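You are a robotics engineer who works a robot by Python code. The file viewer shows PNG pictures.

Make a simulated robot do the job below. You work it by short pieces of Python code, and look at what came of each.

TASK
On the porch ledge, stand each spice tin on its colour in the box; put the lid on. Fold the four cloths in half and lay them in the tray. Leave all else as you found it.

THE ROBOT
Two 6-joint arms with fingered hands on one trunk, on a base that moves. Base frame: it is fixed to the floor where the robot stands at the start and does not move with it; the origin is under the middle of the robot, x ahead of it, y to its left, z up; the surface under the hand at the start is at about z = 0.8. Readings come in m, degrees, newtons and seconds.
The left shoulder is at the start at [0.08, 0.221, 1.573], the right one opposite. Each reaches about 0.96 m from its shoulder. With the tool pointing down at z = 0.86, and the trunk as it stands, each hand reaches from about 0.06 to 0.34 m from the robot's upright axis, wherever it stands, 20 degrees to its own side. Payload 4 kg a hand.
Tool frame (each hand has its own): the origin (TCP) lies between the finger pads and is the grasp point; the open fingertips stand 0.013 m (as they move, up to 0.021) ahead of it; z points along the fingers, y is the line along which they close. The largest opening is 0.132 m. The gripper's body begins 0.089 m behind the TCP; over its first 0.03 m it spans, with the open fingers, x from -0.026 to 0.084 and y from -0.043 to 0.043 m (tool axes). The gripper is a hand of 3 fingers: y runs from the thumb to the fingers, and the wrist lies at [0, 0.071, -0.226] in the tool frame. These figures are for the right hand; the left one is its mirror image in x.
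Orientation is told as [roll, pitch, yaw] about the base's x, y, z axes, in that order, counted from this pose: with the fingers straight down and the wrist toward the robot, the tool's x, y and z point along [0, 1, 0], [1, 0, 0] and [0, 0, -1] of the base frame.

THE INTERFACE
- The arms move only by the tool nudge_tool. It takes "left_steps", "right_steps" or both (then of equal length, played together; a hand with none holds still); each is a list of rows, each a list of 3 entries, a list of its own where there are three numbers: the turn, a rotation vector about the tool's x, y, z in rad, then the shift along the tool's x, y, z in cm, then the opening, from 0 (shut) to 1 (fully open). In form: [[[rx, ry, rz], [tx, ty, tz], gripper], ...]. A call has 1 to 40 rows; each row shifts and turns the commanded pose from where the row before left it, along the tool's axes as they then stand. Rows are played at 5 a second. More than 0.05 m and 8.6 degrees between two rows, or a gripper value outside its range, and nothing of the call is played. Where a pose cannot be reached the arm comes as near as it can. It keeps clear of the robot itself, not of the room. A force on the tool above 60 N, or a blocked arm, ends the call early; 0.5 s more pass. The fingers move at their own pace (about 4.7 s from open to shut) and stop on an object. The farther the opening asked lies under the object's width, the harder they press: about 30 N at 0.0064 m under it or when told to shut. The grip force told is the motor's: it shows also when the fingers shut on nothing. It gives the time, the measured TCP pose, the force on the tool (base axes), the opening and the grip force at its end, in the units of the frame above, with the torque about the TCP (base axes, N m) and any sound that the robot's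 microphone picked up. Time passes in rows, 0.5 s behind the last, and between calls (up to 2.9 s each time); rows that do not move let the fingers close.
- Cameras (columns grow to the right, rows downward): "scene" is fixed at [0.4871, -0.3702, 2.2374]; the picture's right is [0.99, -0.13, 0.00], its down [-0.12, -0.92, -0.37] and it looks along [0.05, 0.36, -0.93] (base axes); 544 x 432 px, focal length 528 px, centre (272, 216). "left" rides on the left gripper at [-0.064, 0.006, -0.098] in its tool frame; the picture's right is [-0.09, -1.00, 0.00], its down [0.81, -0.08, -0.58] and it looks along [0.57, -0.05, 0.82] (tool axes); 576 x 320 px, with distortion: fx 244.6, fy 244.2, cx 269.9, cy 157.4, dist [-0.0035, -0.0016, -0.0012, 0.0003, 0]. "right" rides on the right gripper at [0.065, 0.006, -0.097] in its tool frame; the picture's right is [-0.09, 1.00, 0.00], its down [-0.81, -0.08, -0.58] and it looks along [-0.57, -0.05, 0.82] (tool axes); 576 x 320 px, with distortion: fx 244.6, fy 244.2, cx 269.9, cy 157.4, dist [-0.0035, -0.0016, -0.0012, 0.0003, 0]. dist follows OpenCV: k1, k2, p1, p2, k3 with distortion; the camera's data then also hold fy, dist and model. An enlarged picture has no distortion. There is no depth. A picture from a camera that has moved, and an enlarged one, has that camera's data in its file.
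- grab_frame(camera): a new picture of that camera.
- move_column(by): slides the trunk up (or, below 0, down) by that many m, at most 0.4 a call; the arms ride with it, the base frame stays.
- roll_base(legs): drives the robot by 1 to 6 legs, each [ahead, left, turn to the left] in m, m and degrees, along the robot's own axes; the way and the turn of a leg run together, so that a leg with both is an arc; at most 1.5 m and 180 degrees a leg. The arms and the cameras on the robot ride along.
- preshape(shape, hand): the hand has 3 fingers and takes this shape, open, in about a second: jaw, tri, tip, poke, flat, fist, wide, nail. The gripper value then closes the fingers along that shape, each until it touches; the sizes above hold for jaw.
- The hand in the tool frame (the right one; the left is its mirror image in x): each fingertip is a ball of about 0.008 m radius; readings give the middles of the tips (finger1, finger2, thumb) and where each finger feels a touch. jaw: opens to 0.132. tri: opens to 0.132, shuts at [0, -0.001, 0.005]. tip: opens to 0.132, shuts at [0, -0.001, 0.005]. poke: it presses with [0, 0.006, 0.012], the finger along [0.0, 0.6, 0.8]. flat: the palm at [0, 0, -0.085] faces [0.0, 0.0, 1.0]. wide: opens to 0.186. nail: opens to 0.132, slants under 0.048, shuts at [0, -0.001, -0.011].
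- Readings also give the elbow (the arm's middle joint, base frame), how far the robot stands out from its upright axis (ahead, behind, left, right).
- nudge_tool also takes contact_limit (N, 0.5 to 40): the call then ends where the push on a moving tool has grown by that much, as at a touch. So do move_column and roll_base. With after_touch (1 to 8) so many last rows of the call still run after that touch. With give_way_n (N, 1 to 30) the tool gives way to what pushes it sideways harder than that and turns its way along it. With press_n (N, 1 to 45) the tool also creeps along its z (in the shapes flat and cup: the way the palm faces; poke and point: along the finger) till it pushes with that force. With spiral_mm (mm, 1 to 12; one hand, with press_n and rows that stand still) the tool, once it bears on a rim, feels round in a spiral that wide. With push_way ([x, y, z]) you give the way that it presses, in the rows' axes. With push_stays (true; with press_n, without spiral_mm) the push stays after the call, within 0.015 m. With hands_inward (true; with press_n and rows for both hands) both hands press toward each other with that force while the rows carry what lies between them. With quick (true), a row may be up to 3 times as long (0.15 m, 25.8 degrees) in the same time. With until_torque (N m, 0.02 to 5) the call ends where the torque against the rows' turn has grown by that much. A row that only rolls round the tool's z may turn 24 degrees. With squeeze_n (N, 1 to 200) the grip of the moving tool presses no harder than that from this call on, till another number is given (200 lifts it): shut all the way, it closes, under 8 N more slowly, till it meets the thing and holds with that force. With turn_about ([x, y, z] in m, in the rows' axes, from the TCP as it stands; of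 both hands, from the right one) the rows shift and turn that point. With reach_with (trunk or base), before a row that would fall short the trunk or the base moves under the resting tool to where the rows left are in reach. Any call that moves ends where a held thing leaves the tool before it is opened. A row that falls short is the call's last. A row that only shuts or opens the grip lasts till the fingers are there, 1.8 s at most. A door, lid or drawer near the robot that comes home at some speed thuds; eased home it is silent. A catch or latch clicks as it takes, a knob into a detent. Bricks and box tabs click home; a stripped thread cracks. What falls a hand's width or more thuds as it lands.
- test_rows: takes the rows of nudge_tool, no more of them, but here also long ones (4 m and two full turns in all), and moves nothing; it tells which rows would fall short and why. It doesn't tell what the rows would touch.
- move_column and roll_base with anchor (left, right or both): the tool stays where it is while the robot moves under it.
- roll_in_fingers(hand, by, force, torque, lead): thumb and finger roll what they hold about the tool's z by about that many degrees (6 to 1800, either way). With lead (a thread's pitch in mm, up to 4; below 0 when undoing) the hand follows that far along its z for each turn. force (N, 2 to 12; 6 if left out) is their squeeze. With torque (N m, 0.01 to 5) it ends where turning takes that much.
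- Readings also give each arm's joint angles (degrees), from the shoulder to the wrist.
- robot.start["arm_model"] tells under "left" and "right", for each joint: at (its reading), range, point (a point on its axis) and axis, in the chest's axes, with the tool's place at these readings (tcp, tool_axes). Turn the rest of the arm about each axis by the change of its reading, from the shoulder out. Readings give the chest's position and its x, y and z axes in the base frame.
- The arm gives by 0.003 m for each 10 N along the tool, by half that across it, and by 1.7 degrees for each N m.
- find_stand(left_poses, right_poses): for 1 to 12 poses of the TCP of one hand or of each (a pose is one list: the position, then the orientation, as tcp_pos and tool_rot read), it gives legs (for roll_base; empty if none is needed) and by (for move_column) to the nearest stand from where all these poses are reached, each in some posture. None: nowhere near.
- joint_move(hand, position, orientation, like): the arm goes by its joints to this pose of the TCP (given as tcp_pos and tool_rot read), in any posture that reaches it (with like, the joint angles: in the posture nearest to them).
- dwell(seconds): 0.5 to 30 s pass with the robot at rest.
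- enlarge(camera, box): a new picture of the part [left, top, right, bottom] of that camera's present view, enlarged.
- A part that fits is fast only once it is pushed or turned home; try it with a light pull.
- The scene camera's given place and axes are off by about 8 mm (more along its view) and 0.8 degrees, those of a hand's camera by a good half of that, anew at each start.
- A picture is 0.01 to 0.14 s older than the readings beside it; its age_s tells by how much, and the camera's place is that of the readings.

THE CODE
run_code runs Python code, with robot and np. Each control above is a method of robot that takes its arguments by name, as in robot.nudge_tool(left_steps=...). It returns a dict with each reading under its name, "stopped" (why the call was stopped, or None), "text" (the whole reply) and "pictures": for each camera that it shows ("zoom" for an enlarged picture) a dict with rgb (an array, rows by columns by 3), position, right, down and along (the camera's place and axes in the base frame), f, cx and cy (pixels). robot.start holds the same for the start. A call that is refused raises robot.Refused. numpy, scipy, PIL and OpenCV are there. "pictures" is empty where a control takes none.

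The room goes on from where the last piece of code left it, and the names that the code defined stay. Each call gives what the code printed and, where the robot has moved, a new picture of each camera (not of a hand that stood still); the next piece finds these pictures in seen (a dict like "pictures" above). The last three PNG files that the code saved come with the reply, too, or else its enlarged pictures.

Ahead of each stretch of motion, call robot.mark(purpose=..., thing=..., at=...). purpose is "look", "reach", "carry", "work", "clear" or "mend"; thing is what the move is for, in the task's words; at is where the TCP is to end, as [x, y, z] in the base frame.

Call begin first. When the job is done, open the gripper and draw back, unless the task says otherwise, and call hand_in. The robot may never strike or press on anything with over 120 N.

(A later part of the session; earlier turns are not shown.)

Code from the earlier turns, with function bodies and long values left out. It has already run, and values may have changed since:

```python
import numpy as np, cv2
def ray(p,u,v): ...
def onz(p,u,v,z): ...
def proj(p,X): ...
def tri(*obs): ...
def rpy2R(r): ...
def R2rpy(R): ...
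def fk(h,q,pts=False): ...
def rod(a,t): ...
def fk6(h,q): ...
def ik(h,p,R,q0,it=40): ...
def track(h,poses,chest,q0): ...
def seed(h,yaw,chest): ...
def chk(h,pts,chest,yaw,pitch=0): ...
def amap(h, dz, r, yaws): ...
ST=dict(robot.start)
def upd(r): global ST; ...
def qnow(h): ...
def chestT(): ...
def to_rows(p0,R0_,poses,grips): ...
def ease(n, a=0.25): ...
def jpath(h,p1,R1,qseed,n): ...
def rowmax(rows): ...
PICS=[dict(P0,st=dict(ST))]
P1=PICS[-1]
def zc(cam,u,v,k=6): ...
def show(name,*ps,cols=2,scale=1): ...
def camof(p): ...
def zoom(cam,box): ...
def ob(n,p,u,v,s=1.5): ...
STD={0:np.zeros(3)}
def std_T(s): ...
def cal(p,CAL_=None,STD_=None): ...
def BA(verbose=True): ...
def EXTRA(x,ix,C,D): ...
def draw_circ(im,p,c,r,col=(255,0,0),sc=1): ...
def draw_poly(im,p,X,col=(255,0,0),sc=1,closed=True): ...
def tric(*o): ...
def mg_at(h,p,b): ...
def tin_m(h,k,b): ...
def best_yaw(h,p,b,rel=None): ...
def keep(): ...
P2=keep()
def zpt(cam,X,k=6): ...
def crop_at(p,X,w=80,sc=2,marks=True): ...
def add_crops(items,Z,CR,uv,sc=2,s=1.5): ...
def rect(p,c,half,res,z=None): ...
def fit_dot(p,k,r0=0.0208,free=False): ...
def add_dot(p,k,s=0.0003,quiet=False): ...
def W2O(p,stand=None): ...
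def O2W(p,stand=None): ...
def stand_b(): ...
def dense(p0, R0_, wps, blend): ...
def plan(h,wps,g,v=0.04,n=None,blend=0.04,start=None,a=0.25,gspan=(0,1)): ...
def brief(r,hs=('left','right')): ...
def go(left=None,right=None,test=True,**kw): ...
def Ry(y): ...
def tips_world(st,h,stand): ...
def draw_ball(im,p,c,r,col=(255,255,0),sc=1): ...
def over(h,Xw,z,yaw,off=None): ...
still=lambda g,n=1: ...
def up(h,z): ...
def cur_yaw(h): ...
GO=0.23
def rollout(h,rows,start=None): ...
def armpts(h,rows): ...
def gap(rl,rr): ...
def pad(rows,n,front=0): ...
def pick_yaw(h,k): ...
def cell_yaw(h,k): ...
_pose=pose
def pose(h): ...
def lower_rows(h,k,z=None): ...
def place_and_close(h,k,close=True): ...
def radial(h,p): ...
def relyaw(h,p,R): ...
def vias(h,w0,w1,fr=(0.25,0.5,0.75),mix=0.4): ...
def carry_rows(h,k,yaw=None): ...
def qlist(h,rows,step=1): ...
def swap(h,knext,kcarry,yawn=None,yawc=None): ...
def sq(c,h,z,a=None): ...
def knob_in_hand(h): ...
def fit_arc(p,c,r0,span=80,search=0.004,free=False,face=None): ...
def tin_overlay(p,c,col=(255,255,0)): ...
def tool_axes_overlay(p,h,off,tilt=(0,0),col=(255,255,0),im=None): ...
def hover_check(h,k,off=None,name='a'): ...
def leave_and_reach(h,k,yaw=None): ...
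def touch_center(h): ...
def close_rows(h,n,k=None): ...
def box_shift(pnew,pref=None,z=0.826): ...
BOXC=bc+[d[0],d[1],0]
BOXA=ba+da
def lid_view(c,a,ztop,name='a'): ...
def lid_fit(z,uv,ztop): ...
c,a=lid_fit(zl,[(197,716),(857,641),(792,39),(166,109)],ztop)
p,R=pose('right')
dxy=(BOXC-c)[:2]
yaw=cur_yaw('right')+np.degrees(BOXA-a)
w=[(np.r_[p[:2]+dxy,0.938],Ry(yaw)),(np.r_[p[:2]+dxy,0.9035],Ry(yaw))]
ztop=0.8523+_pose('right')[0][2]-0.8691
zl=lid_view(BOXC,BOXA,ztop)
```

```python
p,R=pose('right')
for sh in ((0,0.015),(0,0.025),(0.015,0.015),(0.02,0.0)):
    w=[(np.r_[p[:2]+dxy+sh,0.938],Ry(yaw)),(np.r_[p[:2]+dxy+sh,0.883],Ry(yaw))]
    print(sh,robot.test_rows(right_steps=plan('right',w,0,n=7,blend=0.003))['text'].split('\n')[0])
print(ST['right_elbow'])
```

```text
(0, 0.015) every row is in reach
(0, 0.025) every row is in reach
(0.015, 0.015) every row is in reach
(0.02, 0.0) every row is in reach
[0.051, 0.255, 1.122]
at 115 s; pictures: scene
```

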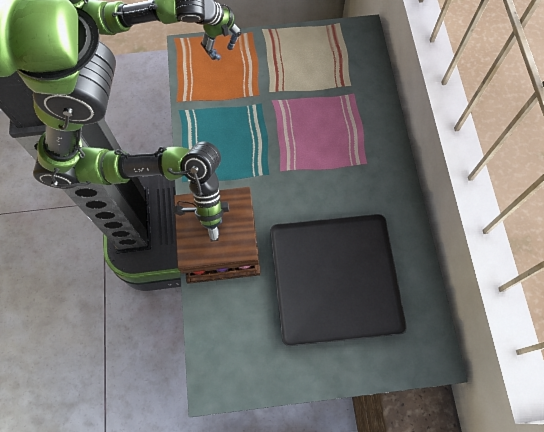

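```python
r=upd(robot.roll_base(legs=[[-0.008,-0.022,0]],anchor='right')); brief(r); print(r['robot x, y, heading'])
STAND=3; STD[3]=STD[2].copy()
ztop=0.8523+_pose('right')[0][2]-0.8691
zl=lid_view(BOXC,BOXA,ztop); show('a',zl,scale=2)
```

```text
t 116.2 stopped None
left [0.4507, 0.6345, 0.9587] [-0.1, 0.0, -155.4] F [-0.3, -0.2, 0.2] T [0.01, -0.05, 0.01] w 0.0304 gf 0.0 q [ -12.  -29.  137.  -23.  -75. -144.]
right [0.3847, 0.1175, 0.9475] [0.2, 0.0, 89.7] F [-0.6, -0.2, -3.9] T [0.01, -0.11, 0.02] w 0.0144 gf 29.9 q [   4.  -30.  136.  -40.  -99. -103.]
  chest [0.1218, 0.4234, 1.4623]
[0.1207, 0.4235, 0.1]
at 116 s; pictures: scene, right, left, a.png
```

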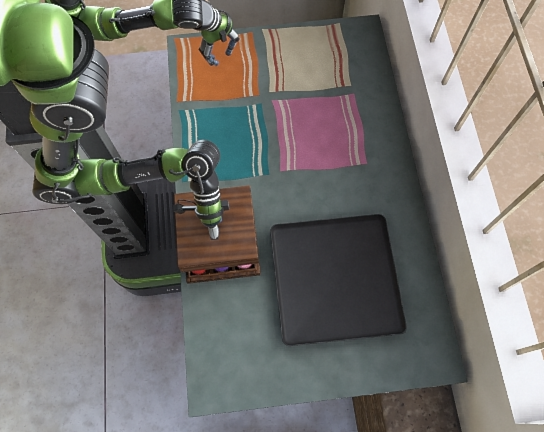

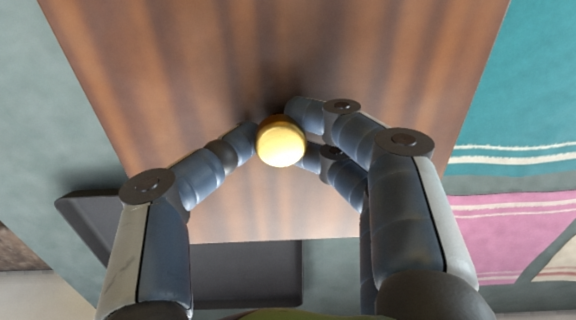

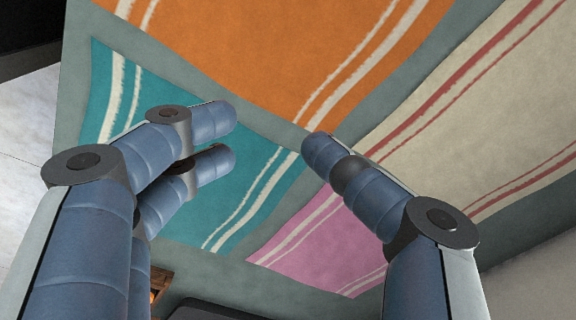

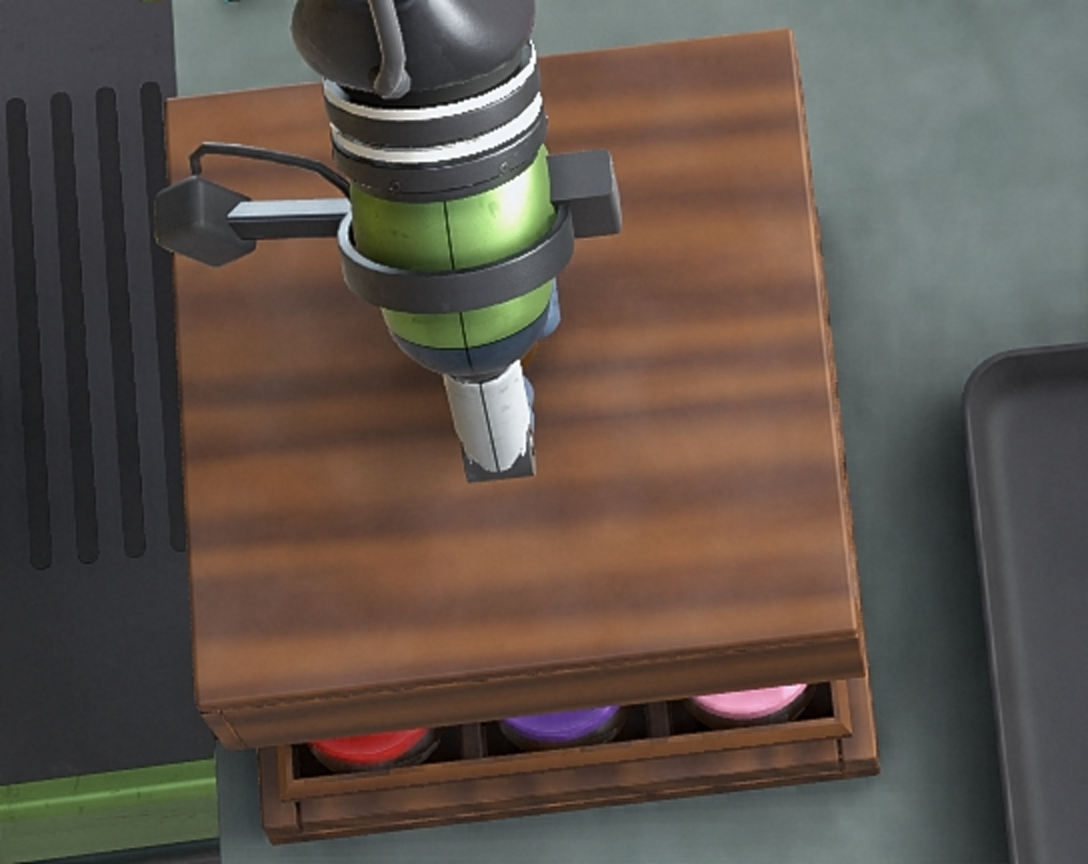

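```python
c,a=lid_fit(zl,[(198,706),(858,630),(792,29),(167,99)],ztop)
p,R=pose('right'); dxy=(BOXC-c)[:2]; yaw=cur_yaw('right')+np.degrees(BOXA-a)
w=[(np.r_[p[:2]+dxy,0.938],Ry(yaw)),(np.r_[p[:2]+dxy,0.9035],Ry(yaw))]
r=go(right=plan('right',w,0,n=7,blend=0.004),contact_limit=5)
ztop=0.8523+_pose('right')[0][2]-0.8691
zl=lid_view(BOXC,BOXA,ztop); show('b',zl,scale=2)
```

```text
sides [np.float64(0.2035), np.float64(0.2029), np.float64(0.2039), np.float64(0.2025)] off mm [-1.1 11. ] deg -0.03
t 119.0 stopped None
right [0.3855, 0.1053, 0.903] [0.1, 0.0, 89.7] F [-0.4, -0.2, -4.0] T [0.0, -0.08, 0.02] w 0.0148 gf 29.4 q [   8.  -30.  128.  -40.  -91. -101.]
  chest [0.1212, 0.4215, 1.4623]
at 119 s; pictures: scene, right, a.png, b.png
```

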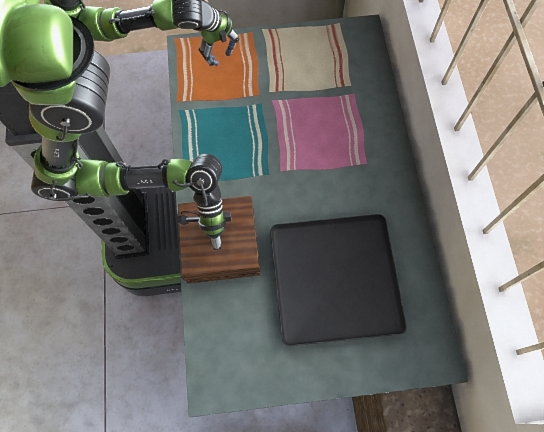

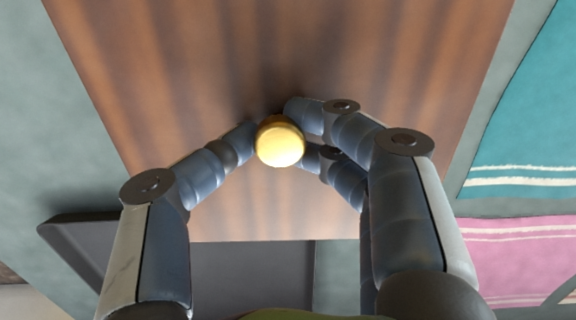

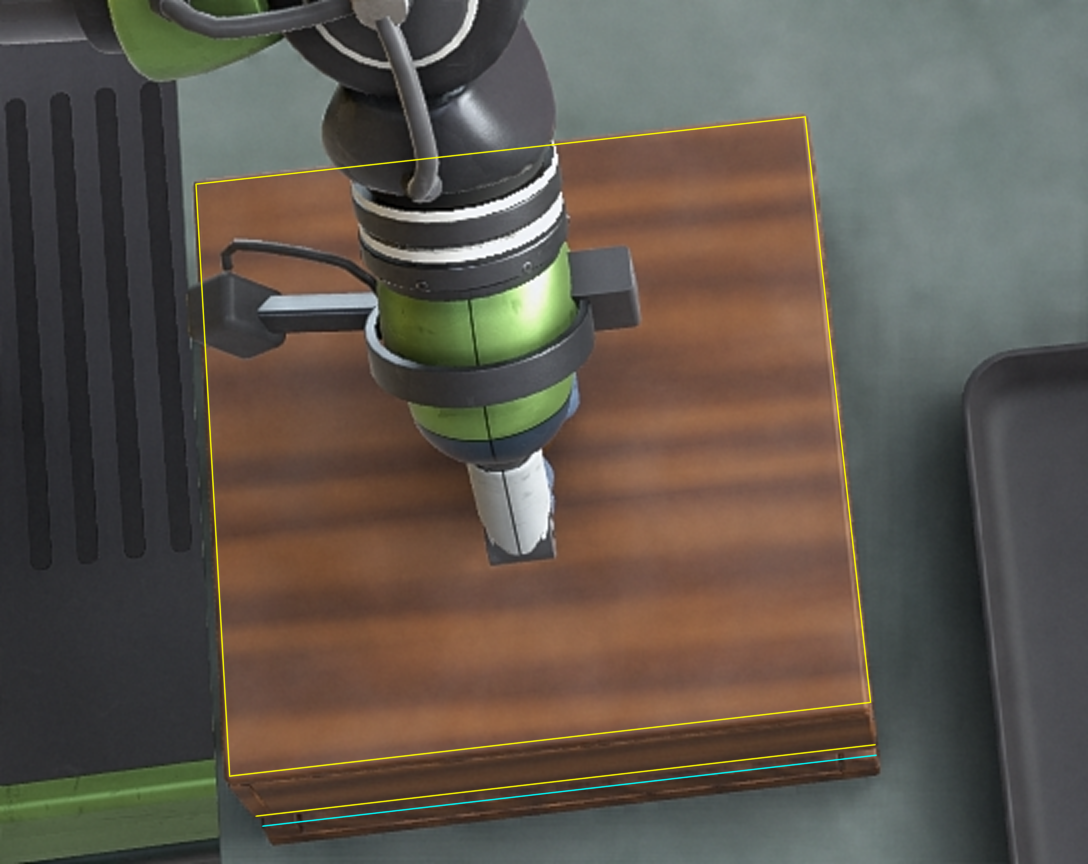

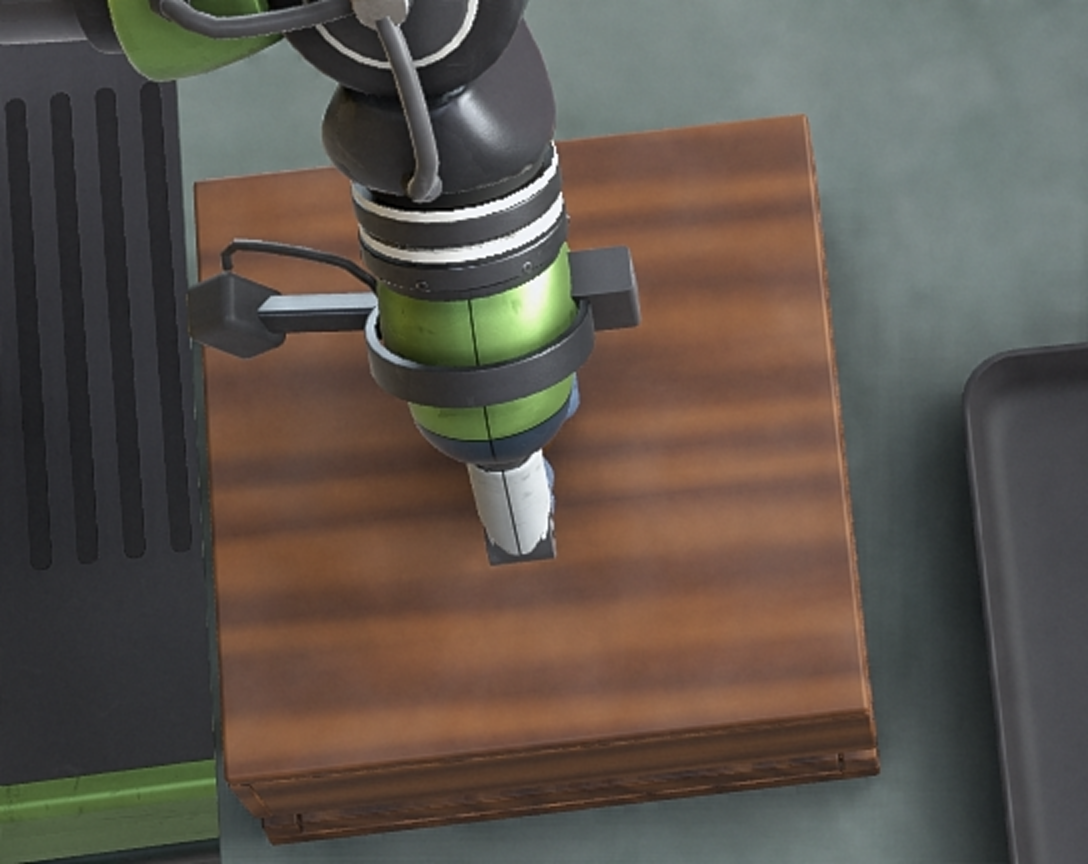

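```python
robot.mark(purpose='work',thing='lid (set on and press home)',at=[0.3855,0.1053,0.889])
r=go(right=[[[0,0,0],[0,0,0.2],0] for _ in range(9)],contact_limit=14); print(r.get('right_touch'))
```

```text
t 121.7 stopped stopped in row 9 (right hand): the force on the tool changed by as much as was asked; the commanded pose now lies on the row's line, as far along as the tool got
right [0.3857, 0.1051, 0.8915] [0.4, 0.7, 89.6] F [0.1, 0.3, -1.2] T [-0.27, 0.09, 0.0] w 0.0148 gf 30.3 q [  7. -30. 126. -40. -90. -99.]
  > stopped in row 9 (right hand): the force on the tool changed by as much as was asked; the commanded pose now lies on the row's line, as far along as the tool got
  chest [0.1212, 0.4216, 1.4621]
[[0.0091, 0.0135, 0.0047], [-0.0099, 0.012, -0.0012], [-0.0006, -0.0106, 0.0052]]
at 122 s; pictures: scene, right
```

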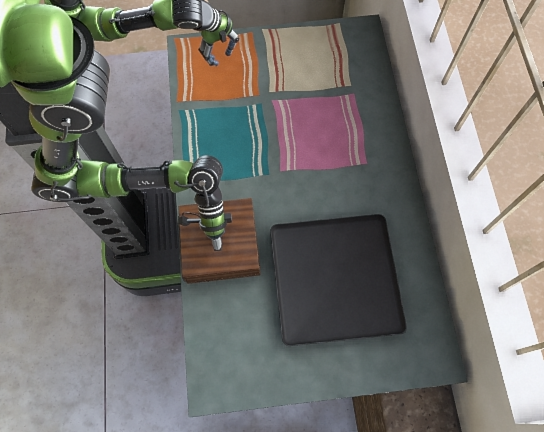

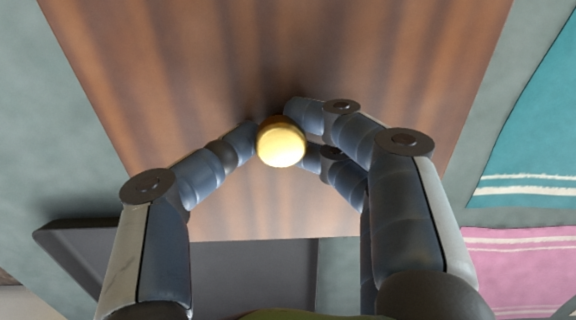

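```python
r=go(right=still(0,7),press_n=22); print(r.get('right_touch'),r.get('right_mean force'))
zl=lid_view(BOXC,BOXA,0.8523+0.021); z2=zoom('scene',[180,240,270,290]); show('b',z2,scale=2)
```

```text
t 123.2 stopped None
right [0.3864, 0.1053, 0.891] [0.1, 0.5, 89.6] F [-0.3, 0.2, 17.2] T [-0.15, 0.1, 0.0] w 0.0156 gf 29.9 q [  8. -30. 126. -40. -90. -99.]
  chest [0.1199, 0.4231, 1.4624]
[[0.0103, 0.0132, 0.0069], [-0.0102, 0.0129, 0.0021], [-0.0004, -0.0112, 0.0048]] [-0.28, 0.12, 13.84]
at 123 s; pictures: scene, a.png, b.png
```

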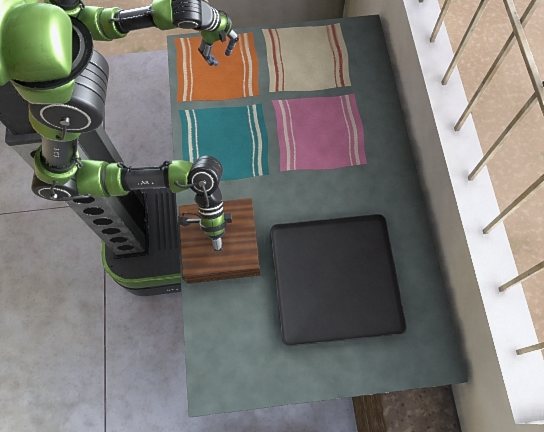

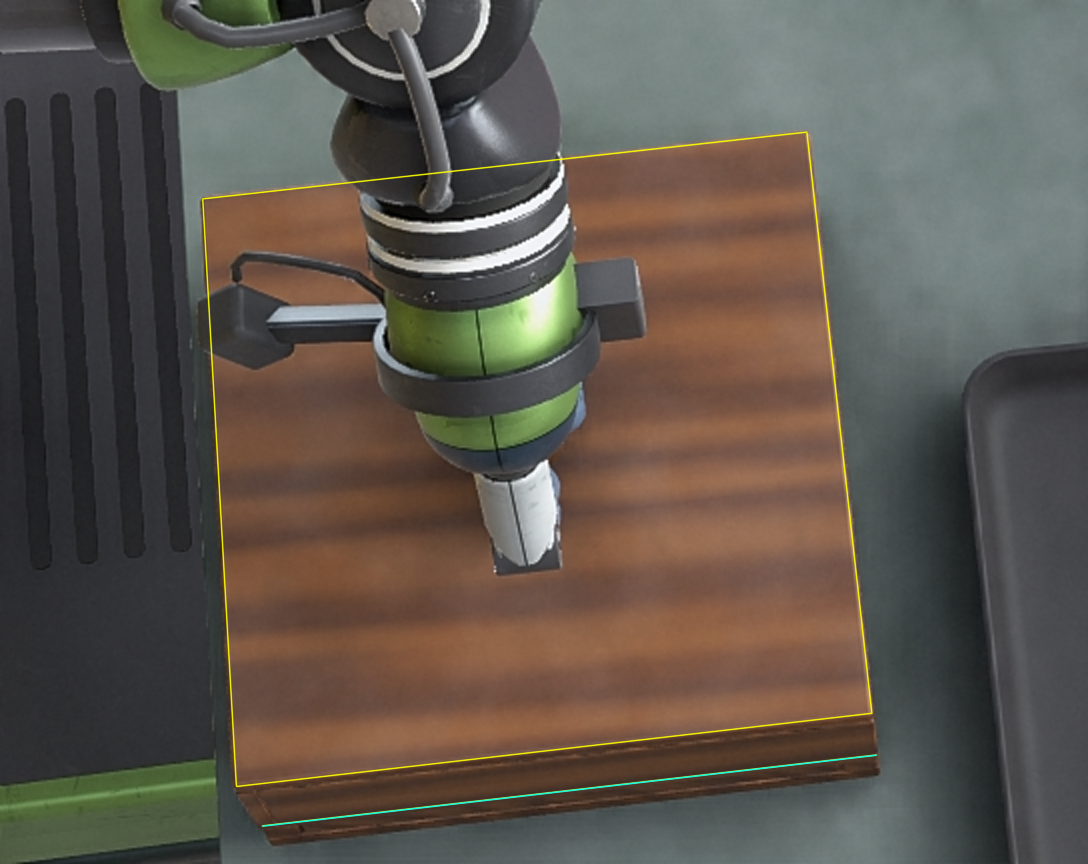

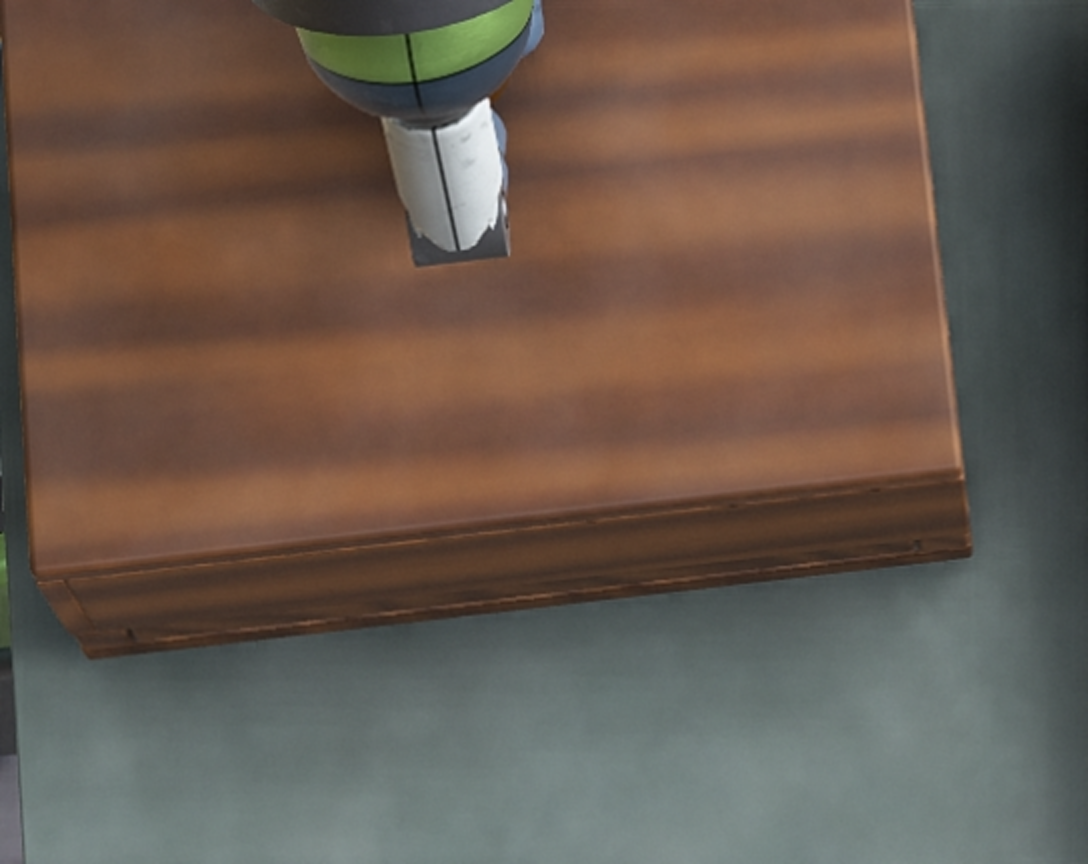

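```python
r=go(right=still(0,6),press_n=45); print(r.get('right_touch'),r.get('right_mean force'))
z=zc('left',160,290,6); show('a',z,scale=2)
```

```text
t 124.7 stopped None
right [0.3866, 0.1057, 0.8904] [-0.2, 0.5, 89.6] F [-0.5, 0.1, 41.5] T [-0.06, 0.17, -0.02] w 0.0171 gf 29.8 q [  8. -30. 126. -40. -89. -99.]
  chest [0.1184, 0.4249, 1.4625]
[[0.0115, 0.0127, 0.0069], [-0.0089, 0.0121, 0.0057], [0.0015, -0.0121, 0.0056]] [-0.69, -0.46, 34.01]
at 125 s; pictures: scene, a.png
```

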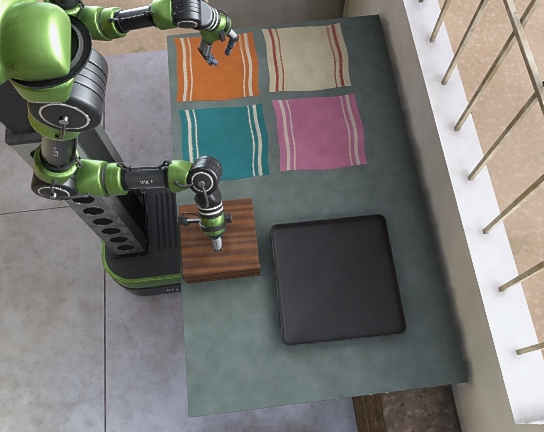

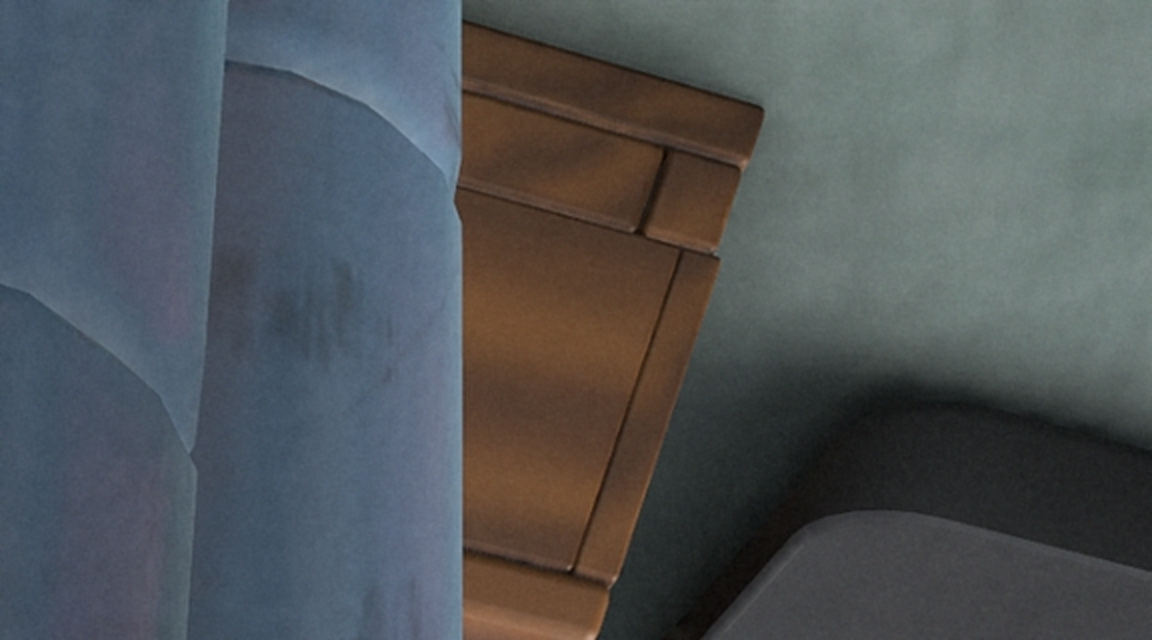

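```python
r=upd(robot.dwell(seconds=0.5)); brief(r)
ZC={'teal':zoom('scene',[170,95,280,190]),'pink':zoom('scene',[265,85,375,180]),'orange':zoom('scene',[165,20,275,110]),'beige':zoom('scene',[252,12,362,102])}
ZTR=zoom('scene',[255,205,425,355])
def grid_view(p,c,half,z,res=0.0006,step=0.05):
    im,g=rect(p,np.r_[c[:2],z],half,res); im=im.copy()
    for x in np.arange(np.ceil((c[0]-half)/step)*step,c[0]+half,step):
        u=int(round((x-c[0]-g[0])/res)); cv2.line(im,(u,0),(u,8),(255,255,0),1); cv2.putText(im,'%.2f'%x,(u-16,20),0,0.4,(255,255,0),1)
        for y in np.arange(np.ceil((c[1]-half)/step)*step,c[1]+half,step):
            v=int(round((c[1]-y-g[0])/res)); cv2.drawMarker(im,(u,v),(255,255,0),cv2.MARKER_CROSS,5,1)
    for y in np.arange(np.ceil((c[1]-half)/step)*step,c[1]+half,step):
        v=int(round((c[1]-y-g[0])/res)); cv2.putText(im,'%.2f'%y,(0,v+4),0,0.4,(255,255,0),1)
    return im
CC={'teal':np.array([0.42,0.445]),'pink':np.array([0.72,0.44]),'orange':np.array([0.425,0.725]),'beige':np.array([0.725,0.72])}
show('a',*[grid_view(ZC[k],CC[k],0.16,0.802) for k in ('orange','beige','teal','pink')])
show('b',grid_view(ZTR,np.array([0.69,-0.02]),0.21,0.825),grid_view(P1['scene'],np.array([0.425,0.725]),0.21,0.802))
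```

```text
t 125.2 stopped None
left [0.4485, 0.6354, 0.959] [0.1, 0.1, -155.4] F [-0.1, -0.5, -0.1] T [0.07, -0.02, 0.01] w 0.0304 gf 0.2 q [ -12.  -29.  137.  -23.  -75. -144.]
right [0.3866, 0.1057, 0.8904] [-0.2, 0.4, 89.6] F [-0.5, 0.1, 41.5] T [-0.01, 0.18, -0.02] w 0.0175 gf 29.9 q [  8. -30. 126. -40. -89. -99.]
  chest [0.1184, 0.4249, 1.4625]
at 125 s; pictures: scene, a.png, b.png
```

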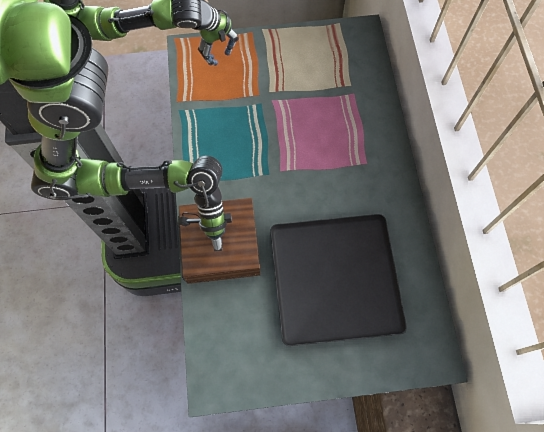

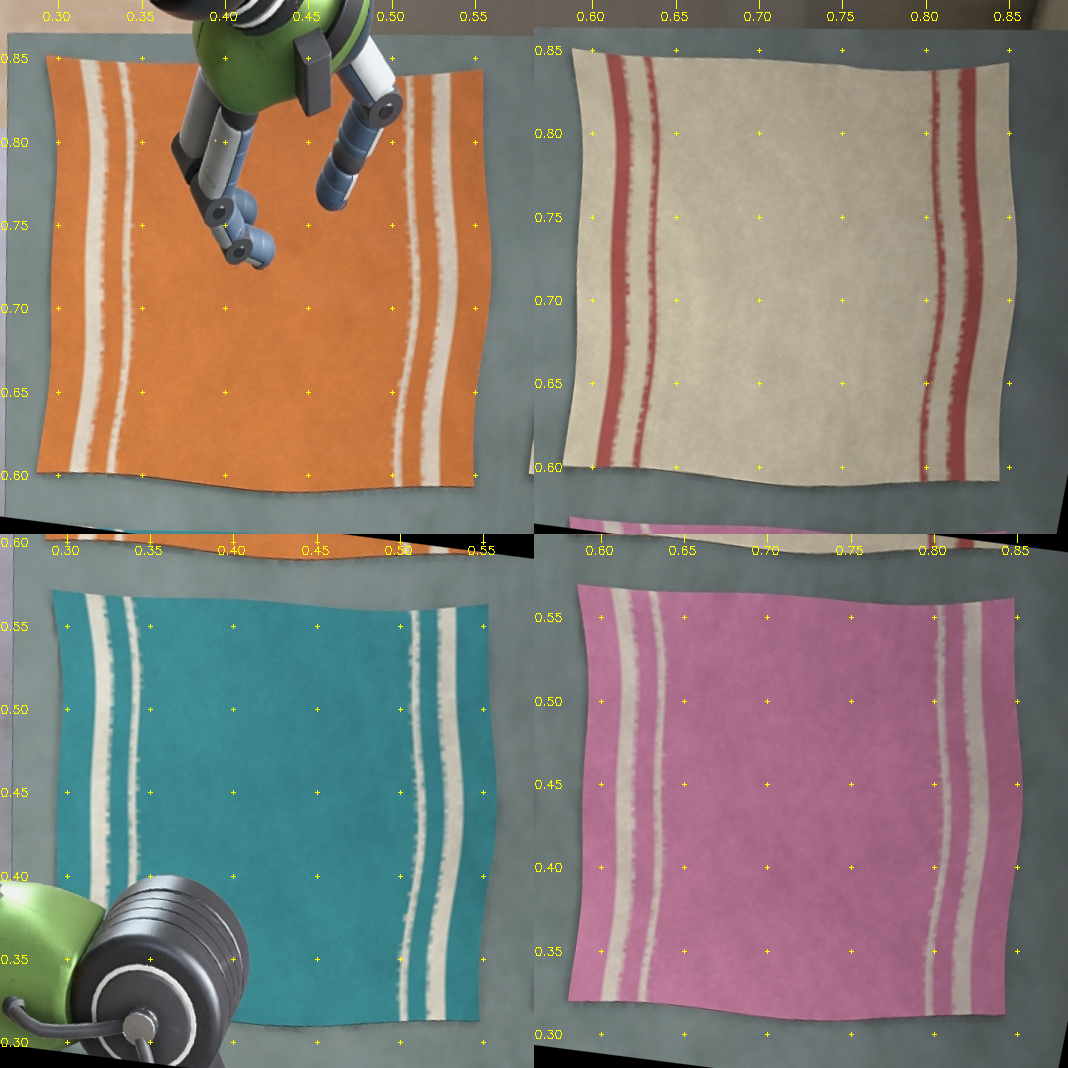

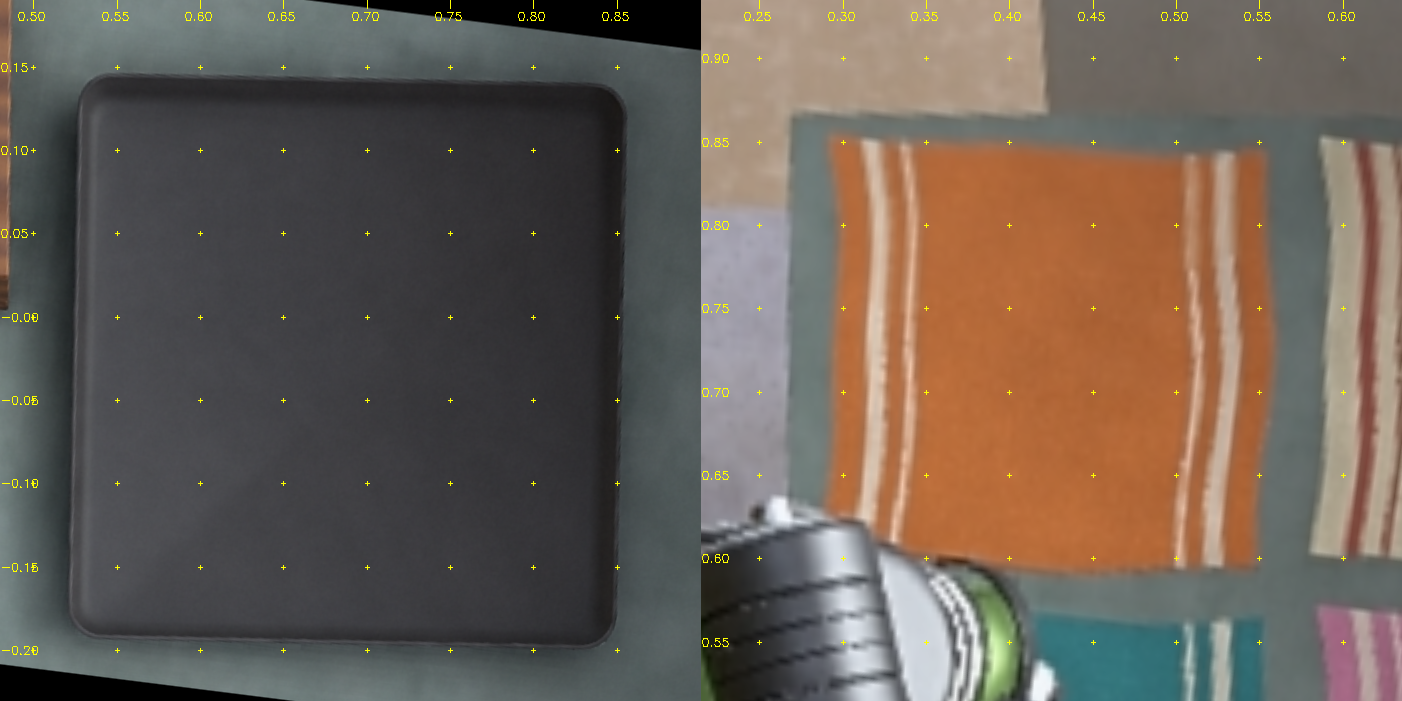

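```python
def outline(k,pic=None,c=None):
    c=CC[k] if c is None else c; res=0.0005
    im,g=rect(pic or ZC[k],np.r_[c,0.802],0.145,res); lab=cv2.cvtColor(cv2.GaussianBlur(im,(0,0),1),cv2.COLOR_RGB2LAB).astype(float)
    m=((lab[...,1]>128)|(lab[...,0]>175)).astype(np.uint8)
    m=cv2.morphologyEx(m,cv2.MORPH_CLOSE,np.ones((9,9),np.uint8))
    cs,_=cv2.findContours(m,cv2.RETR_EXTERNAL,cv2.CHAIN_APPROX_NONE); cn=max(cs,key=cv2.contourArea)[:,0].astype(float)
    return np.c_[c[0]+g[0]+cn[:,0]*res,c[1]-g[0]-cn[:,1]*res][::8]
OP=outline('pink'); cen=OP.mean(0); print(cen,OP.min(0),OP.max(0))
CEN={'pink':cen,'teal':cen+[-0.2953,0.0015],'orange':cen+[-0.2943,0.2817],'beige':cen+[0.001,0.2802]}
OUT={k:np.c_[OP-cen+CEN[k],np.full(len(OP),0.802)] for k in CEN}
def rrect(c,hx,hy,r,a,z):
    pts=[]
    for sx,sy,a0 in ((1,1,0),(-1,1,90),(-1,-1,180),(1,-1,270)):
        for t in np.radians(np.linspace(a0,a0+90,6)): pts.append([sx*(hx-r)+r*np.cos(t),sy*(hy-r)+r*np.sin(t)])
    pts=np.array(pts+[pts[0]]); s=np.r_[0,np.cumsum(np.linalg.norm(np.diff(pts,axis=0),axis=1))]; t=np.arange(0,s[-1],0.004)
    pts=np.c_[np.interp(t,s,pts[:,0]),np.interp(t,s,pts[:,1])]
    R=np.array([[np.cos(a),-np.sin(a)],[np.sin(a),np.cos(a)]]); return np.c_[pts@R.T+c,np.full(len(pts),z)]
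OUT['tray']=rrect([0.6885,-0.0255],0.164,0.1685,0.022,np.radians(-1.2),0.825)
def ov(p,ks,sc=1.5):
    im=cv2.resize(p['rgb'],None,fx=sc,fy=sc,interpolation=cv2.INTER_CUBIC); cp=cal(p)
    for k in ks:
        X=OUT[k]; X=X[(X-cp['position'])@cp['along']>0.04]
        for u,v in (proj(cp,X)+.5)*sc-.5:
            if 0<=u<im.shape[1] and 0<=v<im.shape[0]: cv2.circle(im,(int(round(u)),int(round(v))),1,(255,255,0),-1)
    return im
def grab(cam):
    p=robot.grab_frame(camera=cam)['pictures'][cam]; p['cam']=cam; p['stand']=STAND; return p
GL,GR=grab('left'),grab('right')
show('a',ov(GL,OUT),ov(GR,OUT),ov(PICS[-4]['left'] if 'left' in PICS[-4] else P2['left'],OUT),ov(P2['right'],OUT))
show('b',*[ov(ZC[k],OUT,1) for k in ZC])
```

```text
[0.716  0.4394] [0.5795 0.307 ] [0.854 0.571]
at 125 s; pictures: a.png, b.png
```

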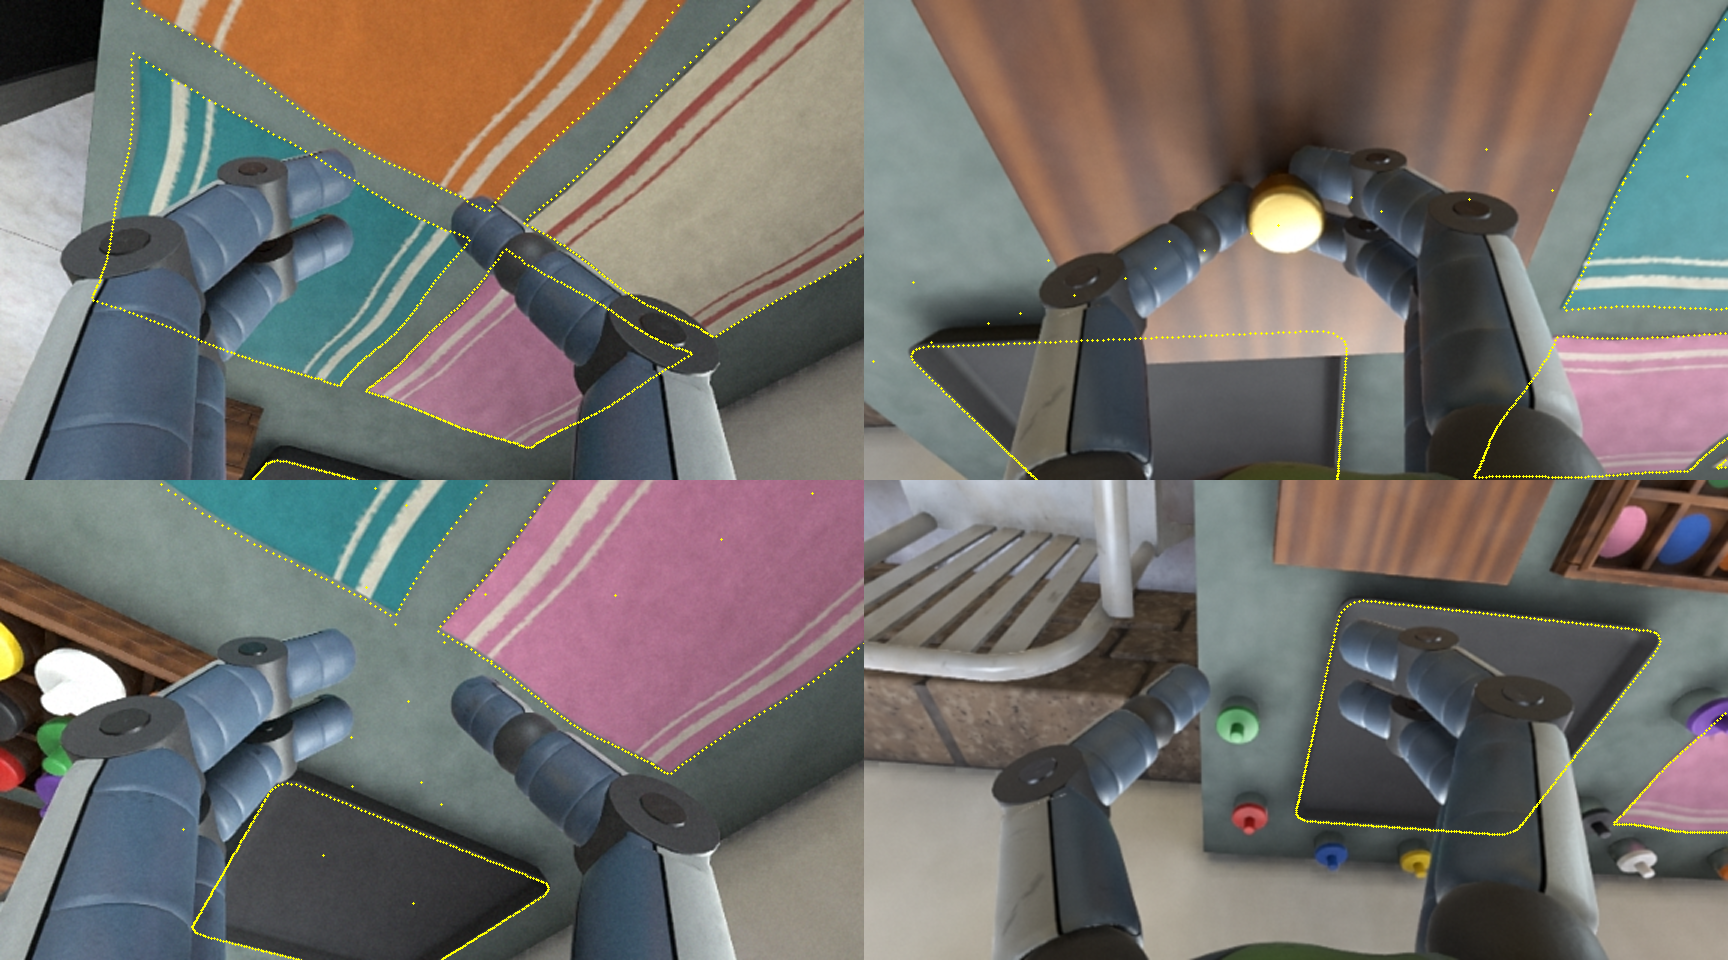

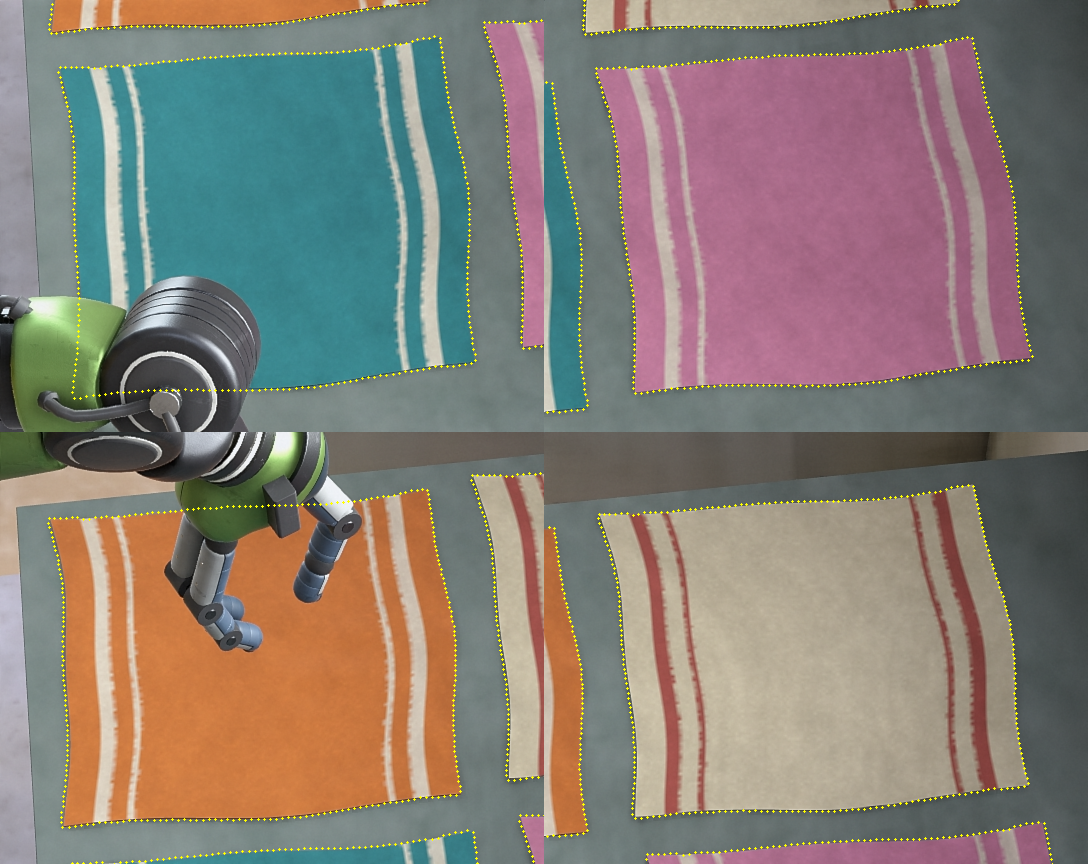

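```python
STD[3]=STD[2]+[-0.002,0.002,0]
def pinch_pts(k,inset=0.025):
    O=OUT[k][:,:2]; c=CEN[k]; out={}
    top=O[(abs(O[:,0]-c[0])<0.02)&(O[:,1]>c[1])][:,1].mean(); bot=O[(abs(O[:,0]-c[0])<0.02)&(O[:,1]<c[1])][:,1].mean()
    for h,y in (('left',top-inset),('right',bot+inset)):
        m=abs(O[:,1]-y)<0.02; xl=O[m&(O[:,0]<c[0]-0.1)][:,0].mean(); xr=O[m&(O[:,0]>c[0]+0.1)][:,0].mean()
        out[h]=np.array([(xl+xr)/2,y,0.802])
    return out
PP=pinch_pts('teal'); print(PP)
YC={'left':-176,'right':176}; GC=0.45; Z0=np.zeros(3)
p,R=_pose('right'); start=(p,R)
w0=(np.r_[p[:2],0.94],Ry(89.6)); w1=over('right',PP['right'],0.925,YC['right'],Z0); w2=over('right',PP['right'],0.828,YC['right'],Z0)
rr=[[[0,0,0],[0,0,-0.6],0],[[0,0,0],[0,0,-0.6],0]]+still(0.3,1)+plan('right',[w0]+vias('right',w0,w1,mix=0.6)+[w1,w2],(0.3,GC),v=0.04,blend=[.025,.1,.1,.1,.04],gspan=(0.2,0.7))
rl=plan('left',[over('left',PP['left'],0.88,YC['left'],Z0),over('left',PP['left'],0.828,YC['left'],Z0)],(GO,GC),n=10,blend=0.04)
n=len(rr); rl=still(GO,n-len(rl))+rl
print(n,rowmax(rr),rowmax(rl),gap(rl,rr)); print(robot.test_rows(left_steps=rl,right_steps=rr)['text'])
```

```text
{'left': array([0.4224, 0.5407, 0.802 ]), 'right': array([0.421 , 0.3347, 0.802 ])}
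23 (np.float64(2.8003628718025015), np.float64(7.093201217747006)) (np.float64(2.2401865219509474), np.float64(3.587217762321069)) (np.float64(0.196), 21, np.float64(10.9), np.float64(11.8))
every row is in reach
left fingertips at the last pose, as now bent (base frame): [[0.403, 0.546, 0.823], [0.405, 0.522, 0.823], [0.451, 0.537, 0.824]]
right fingertips at the last pose, as now bent (base frame): [[0.407, 0.32, 0.821], [0.41, 0.343, 0.821], [0.435, 0.33, 0.822]]
at 125 s; pictures: scene
```

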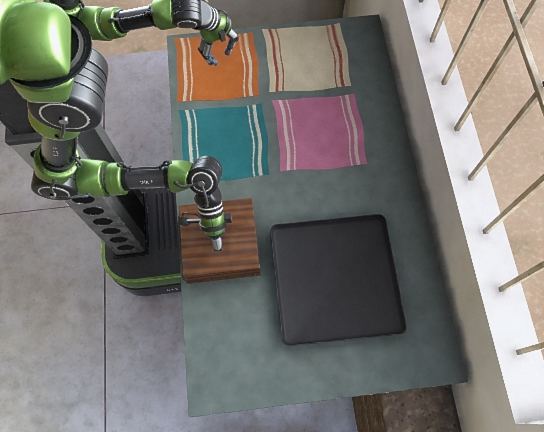

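```python
robot.mark(purpose='reach',thing='teal cloth (after letting go of the lid)',at=list(W2O(PP['right'])[:2])+[0.816])
r=go(left=rl,right=rr)
```

```text
t 131.0 stopped None
left [0.4264, 0.5348, 0.8277] [0.0, -0.2, -176.2] F [0.2, 0.0, 0.0] T [-0.03, 0.02, -0.01] w 0.0585 gf 0.0 q [ -36.  -29.  115.  -29.  -57. -131.]
right [0.422, 0.3307, 0.8241] [-0.2, -0.3, 176.2] F [-0.4, -0.2, 0.2] T [0.0, -0.05, -0.02] w 0.0589 gf 0.0 q [ -41.  -27.  113.  -32.  -60. -125.]
  chest [0.1212, 0.4218, 1.4623]
at 131 s; pictures: scene, right, left
```

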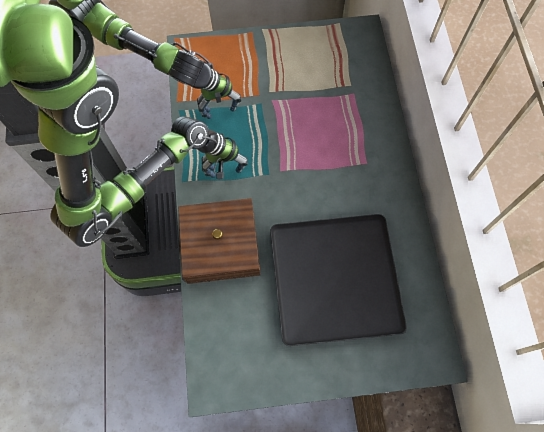

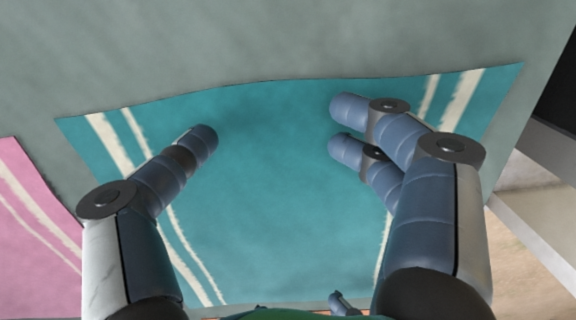

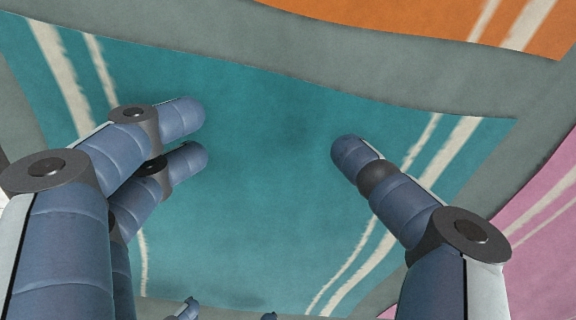

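```python
PC=keep()
a,b=onz(cal(PC['right']),53,118,0.802),onz(cal(PC['right']),525,62,0.802); print(a,b,(a+b)/2,O2W(_pose('right')[0]))
print(onz(cal(PC['left']),519,117,0.802),O2W(_pose('left')[0]))
show('a',ov(PC['left'],OUT),ov(PC['right'],OUT),cols=1)
```

```text
[0.5444 0.3124 0.802 ] [0.2861 0.3223 0.802 ] [0.4153 0.3173 0.802 ] [0.4194 0.3348 0.8241]
[0.5519 0.5662 0.802 ] [0.4236 0.5389 0.8277]
at 131 s; pictures: a.png
```

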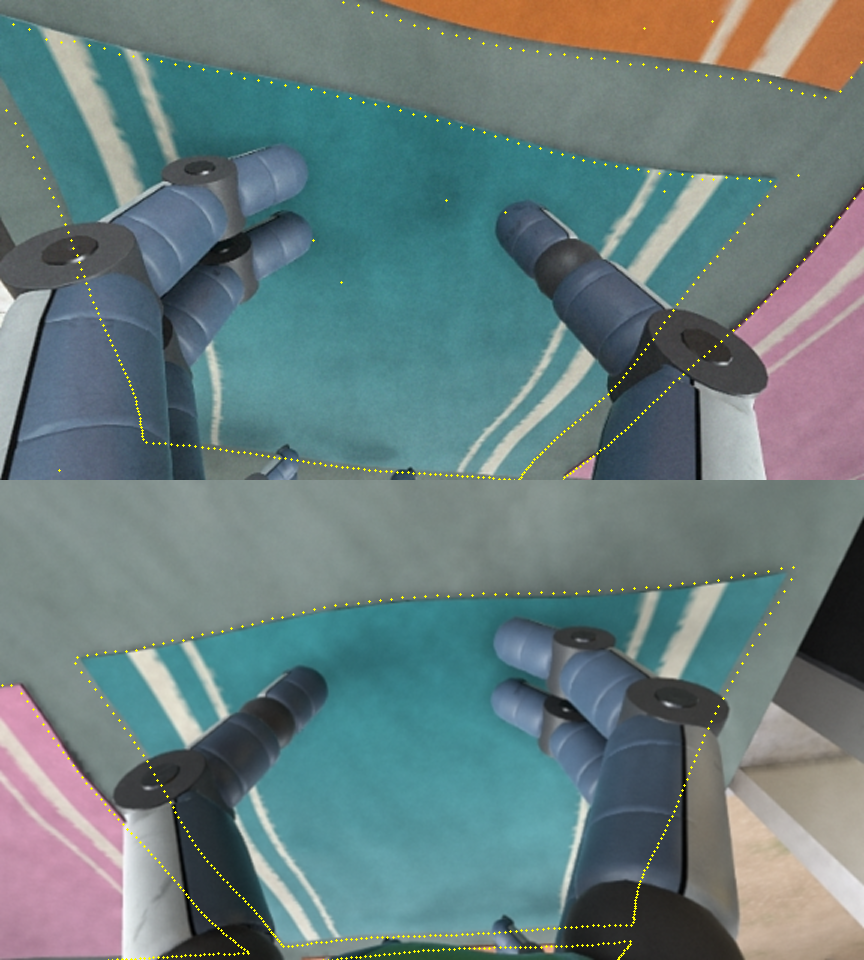

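```python
def pinch_rows(h,g=GC,z=0.8195,nclose=12):
    dz=max(0,pose(h)[0][2]-z)*100
    return [[[0,0,0],[0,0,dz],g]]+still(g,4)+[[[0,0,0],[0,0,0],float(x)] for x in np.linspace(g,0,nclose+1)[1:]]+still(0,1)
robot.mark(purpose='work',thing='teal cloth (pinch up its middle line to fold it)',at=list(W2O(PP['right'])[:2])+[0.816])
r=go(left=pinch_rows('left'),right=pinch_rows('right'),press_n=7,squeeze_n=20)
for h in ('left','right'): print(r[h+'_fingertips'],r.get(h+'_touch'))
```

```text
t 135.4 stopped stopped in row 10 (left hand): the held thing left the tool; the commanded pose is now the measured one
left [0.428, 0.5343, 0.8147] [0.0, 0.0, -176.2] F [2.9, 0.3, 7.0] T [-0.04, 0.12, -0.03] w 0.0353 gf 0.1 q [ -36.  -28.  112.  -30.  -55. -130.]
right [0.4222, 0.3309, 0.8129] [-0.2, -0.2, 176.2] F [-0.9, -1.1, 3.8] T [0.02, -0.06, 0.03] w 0.0175 gf 5.5 q [ -41.  -27.  111.  -32.  -58. -124.]
  > stopped in row 10 (left hand): the held thing left the tool; the commanded pose is now the measured one
  chest [0.1208, 0.4215, 1.4624]
[[-0.0121, 0.0241, 0.0046], [0.0121, 0.0251, 0.0051], [-0.0001, -0.0259, 0.0041]] None
[[0.0119, 0.0118, 0.0033], [-0.0127, 0.0126, 0.0028], [0.0002, -0.0128, 0.0013]] None
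at 136 s; pictures: scene, right, left
```

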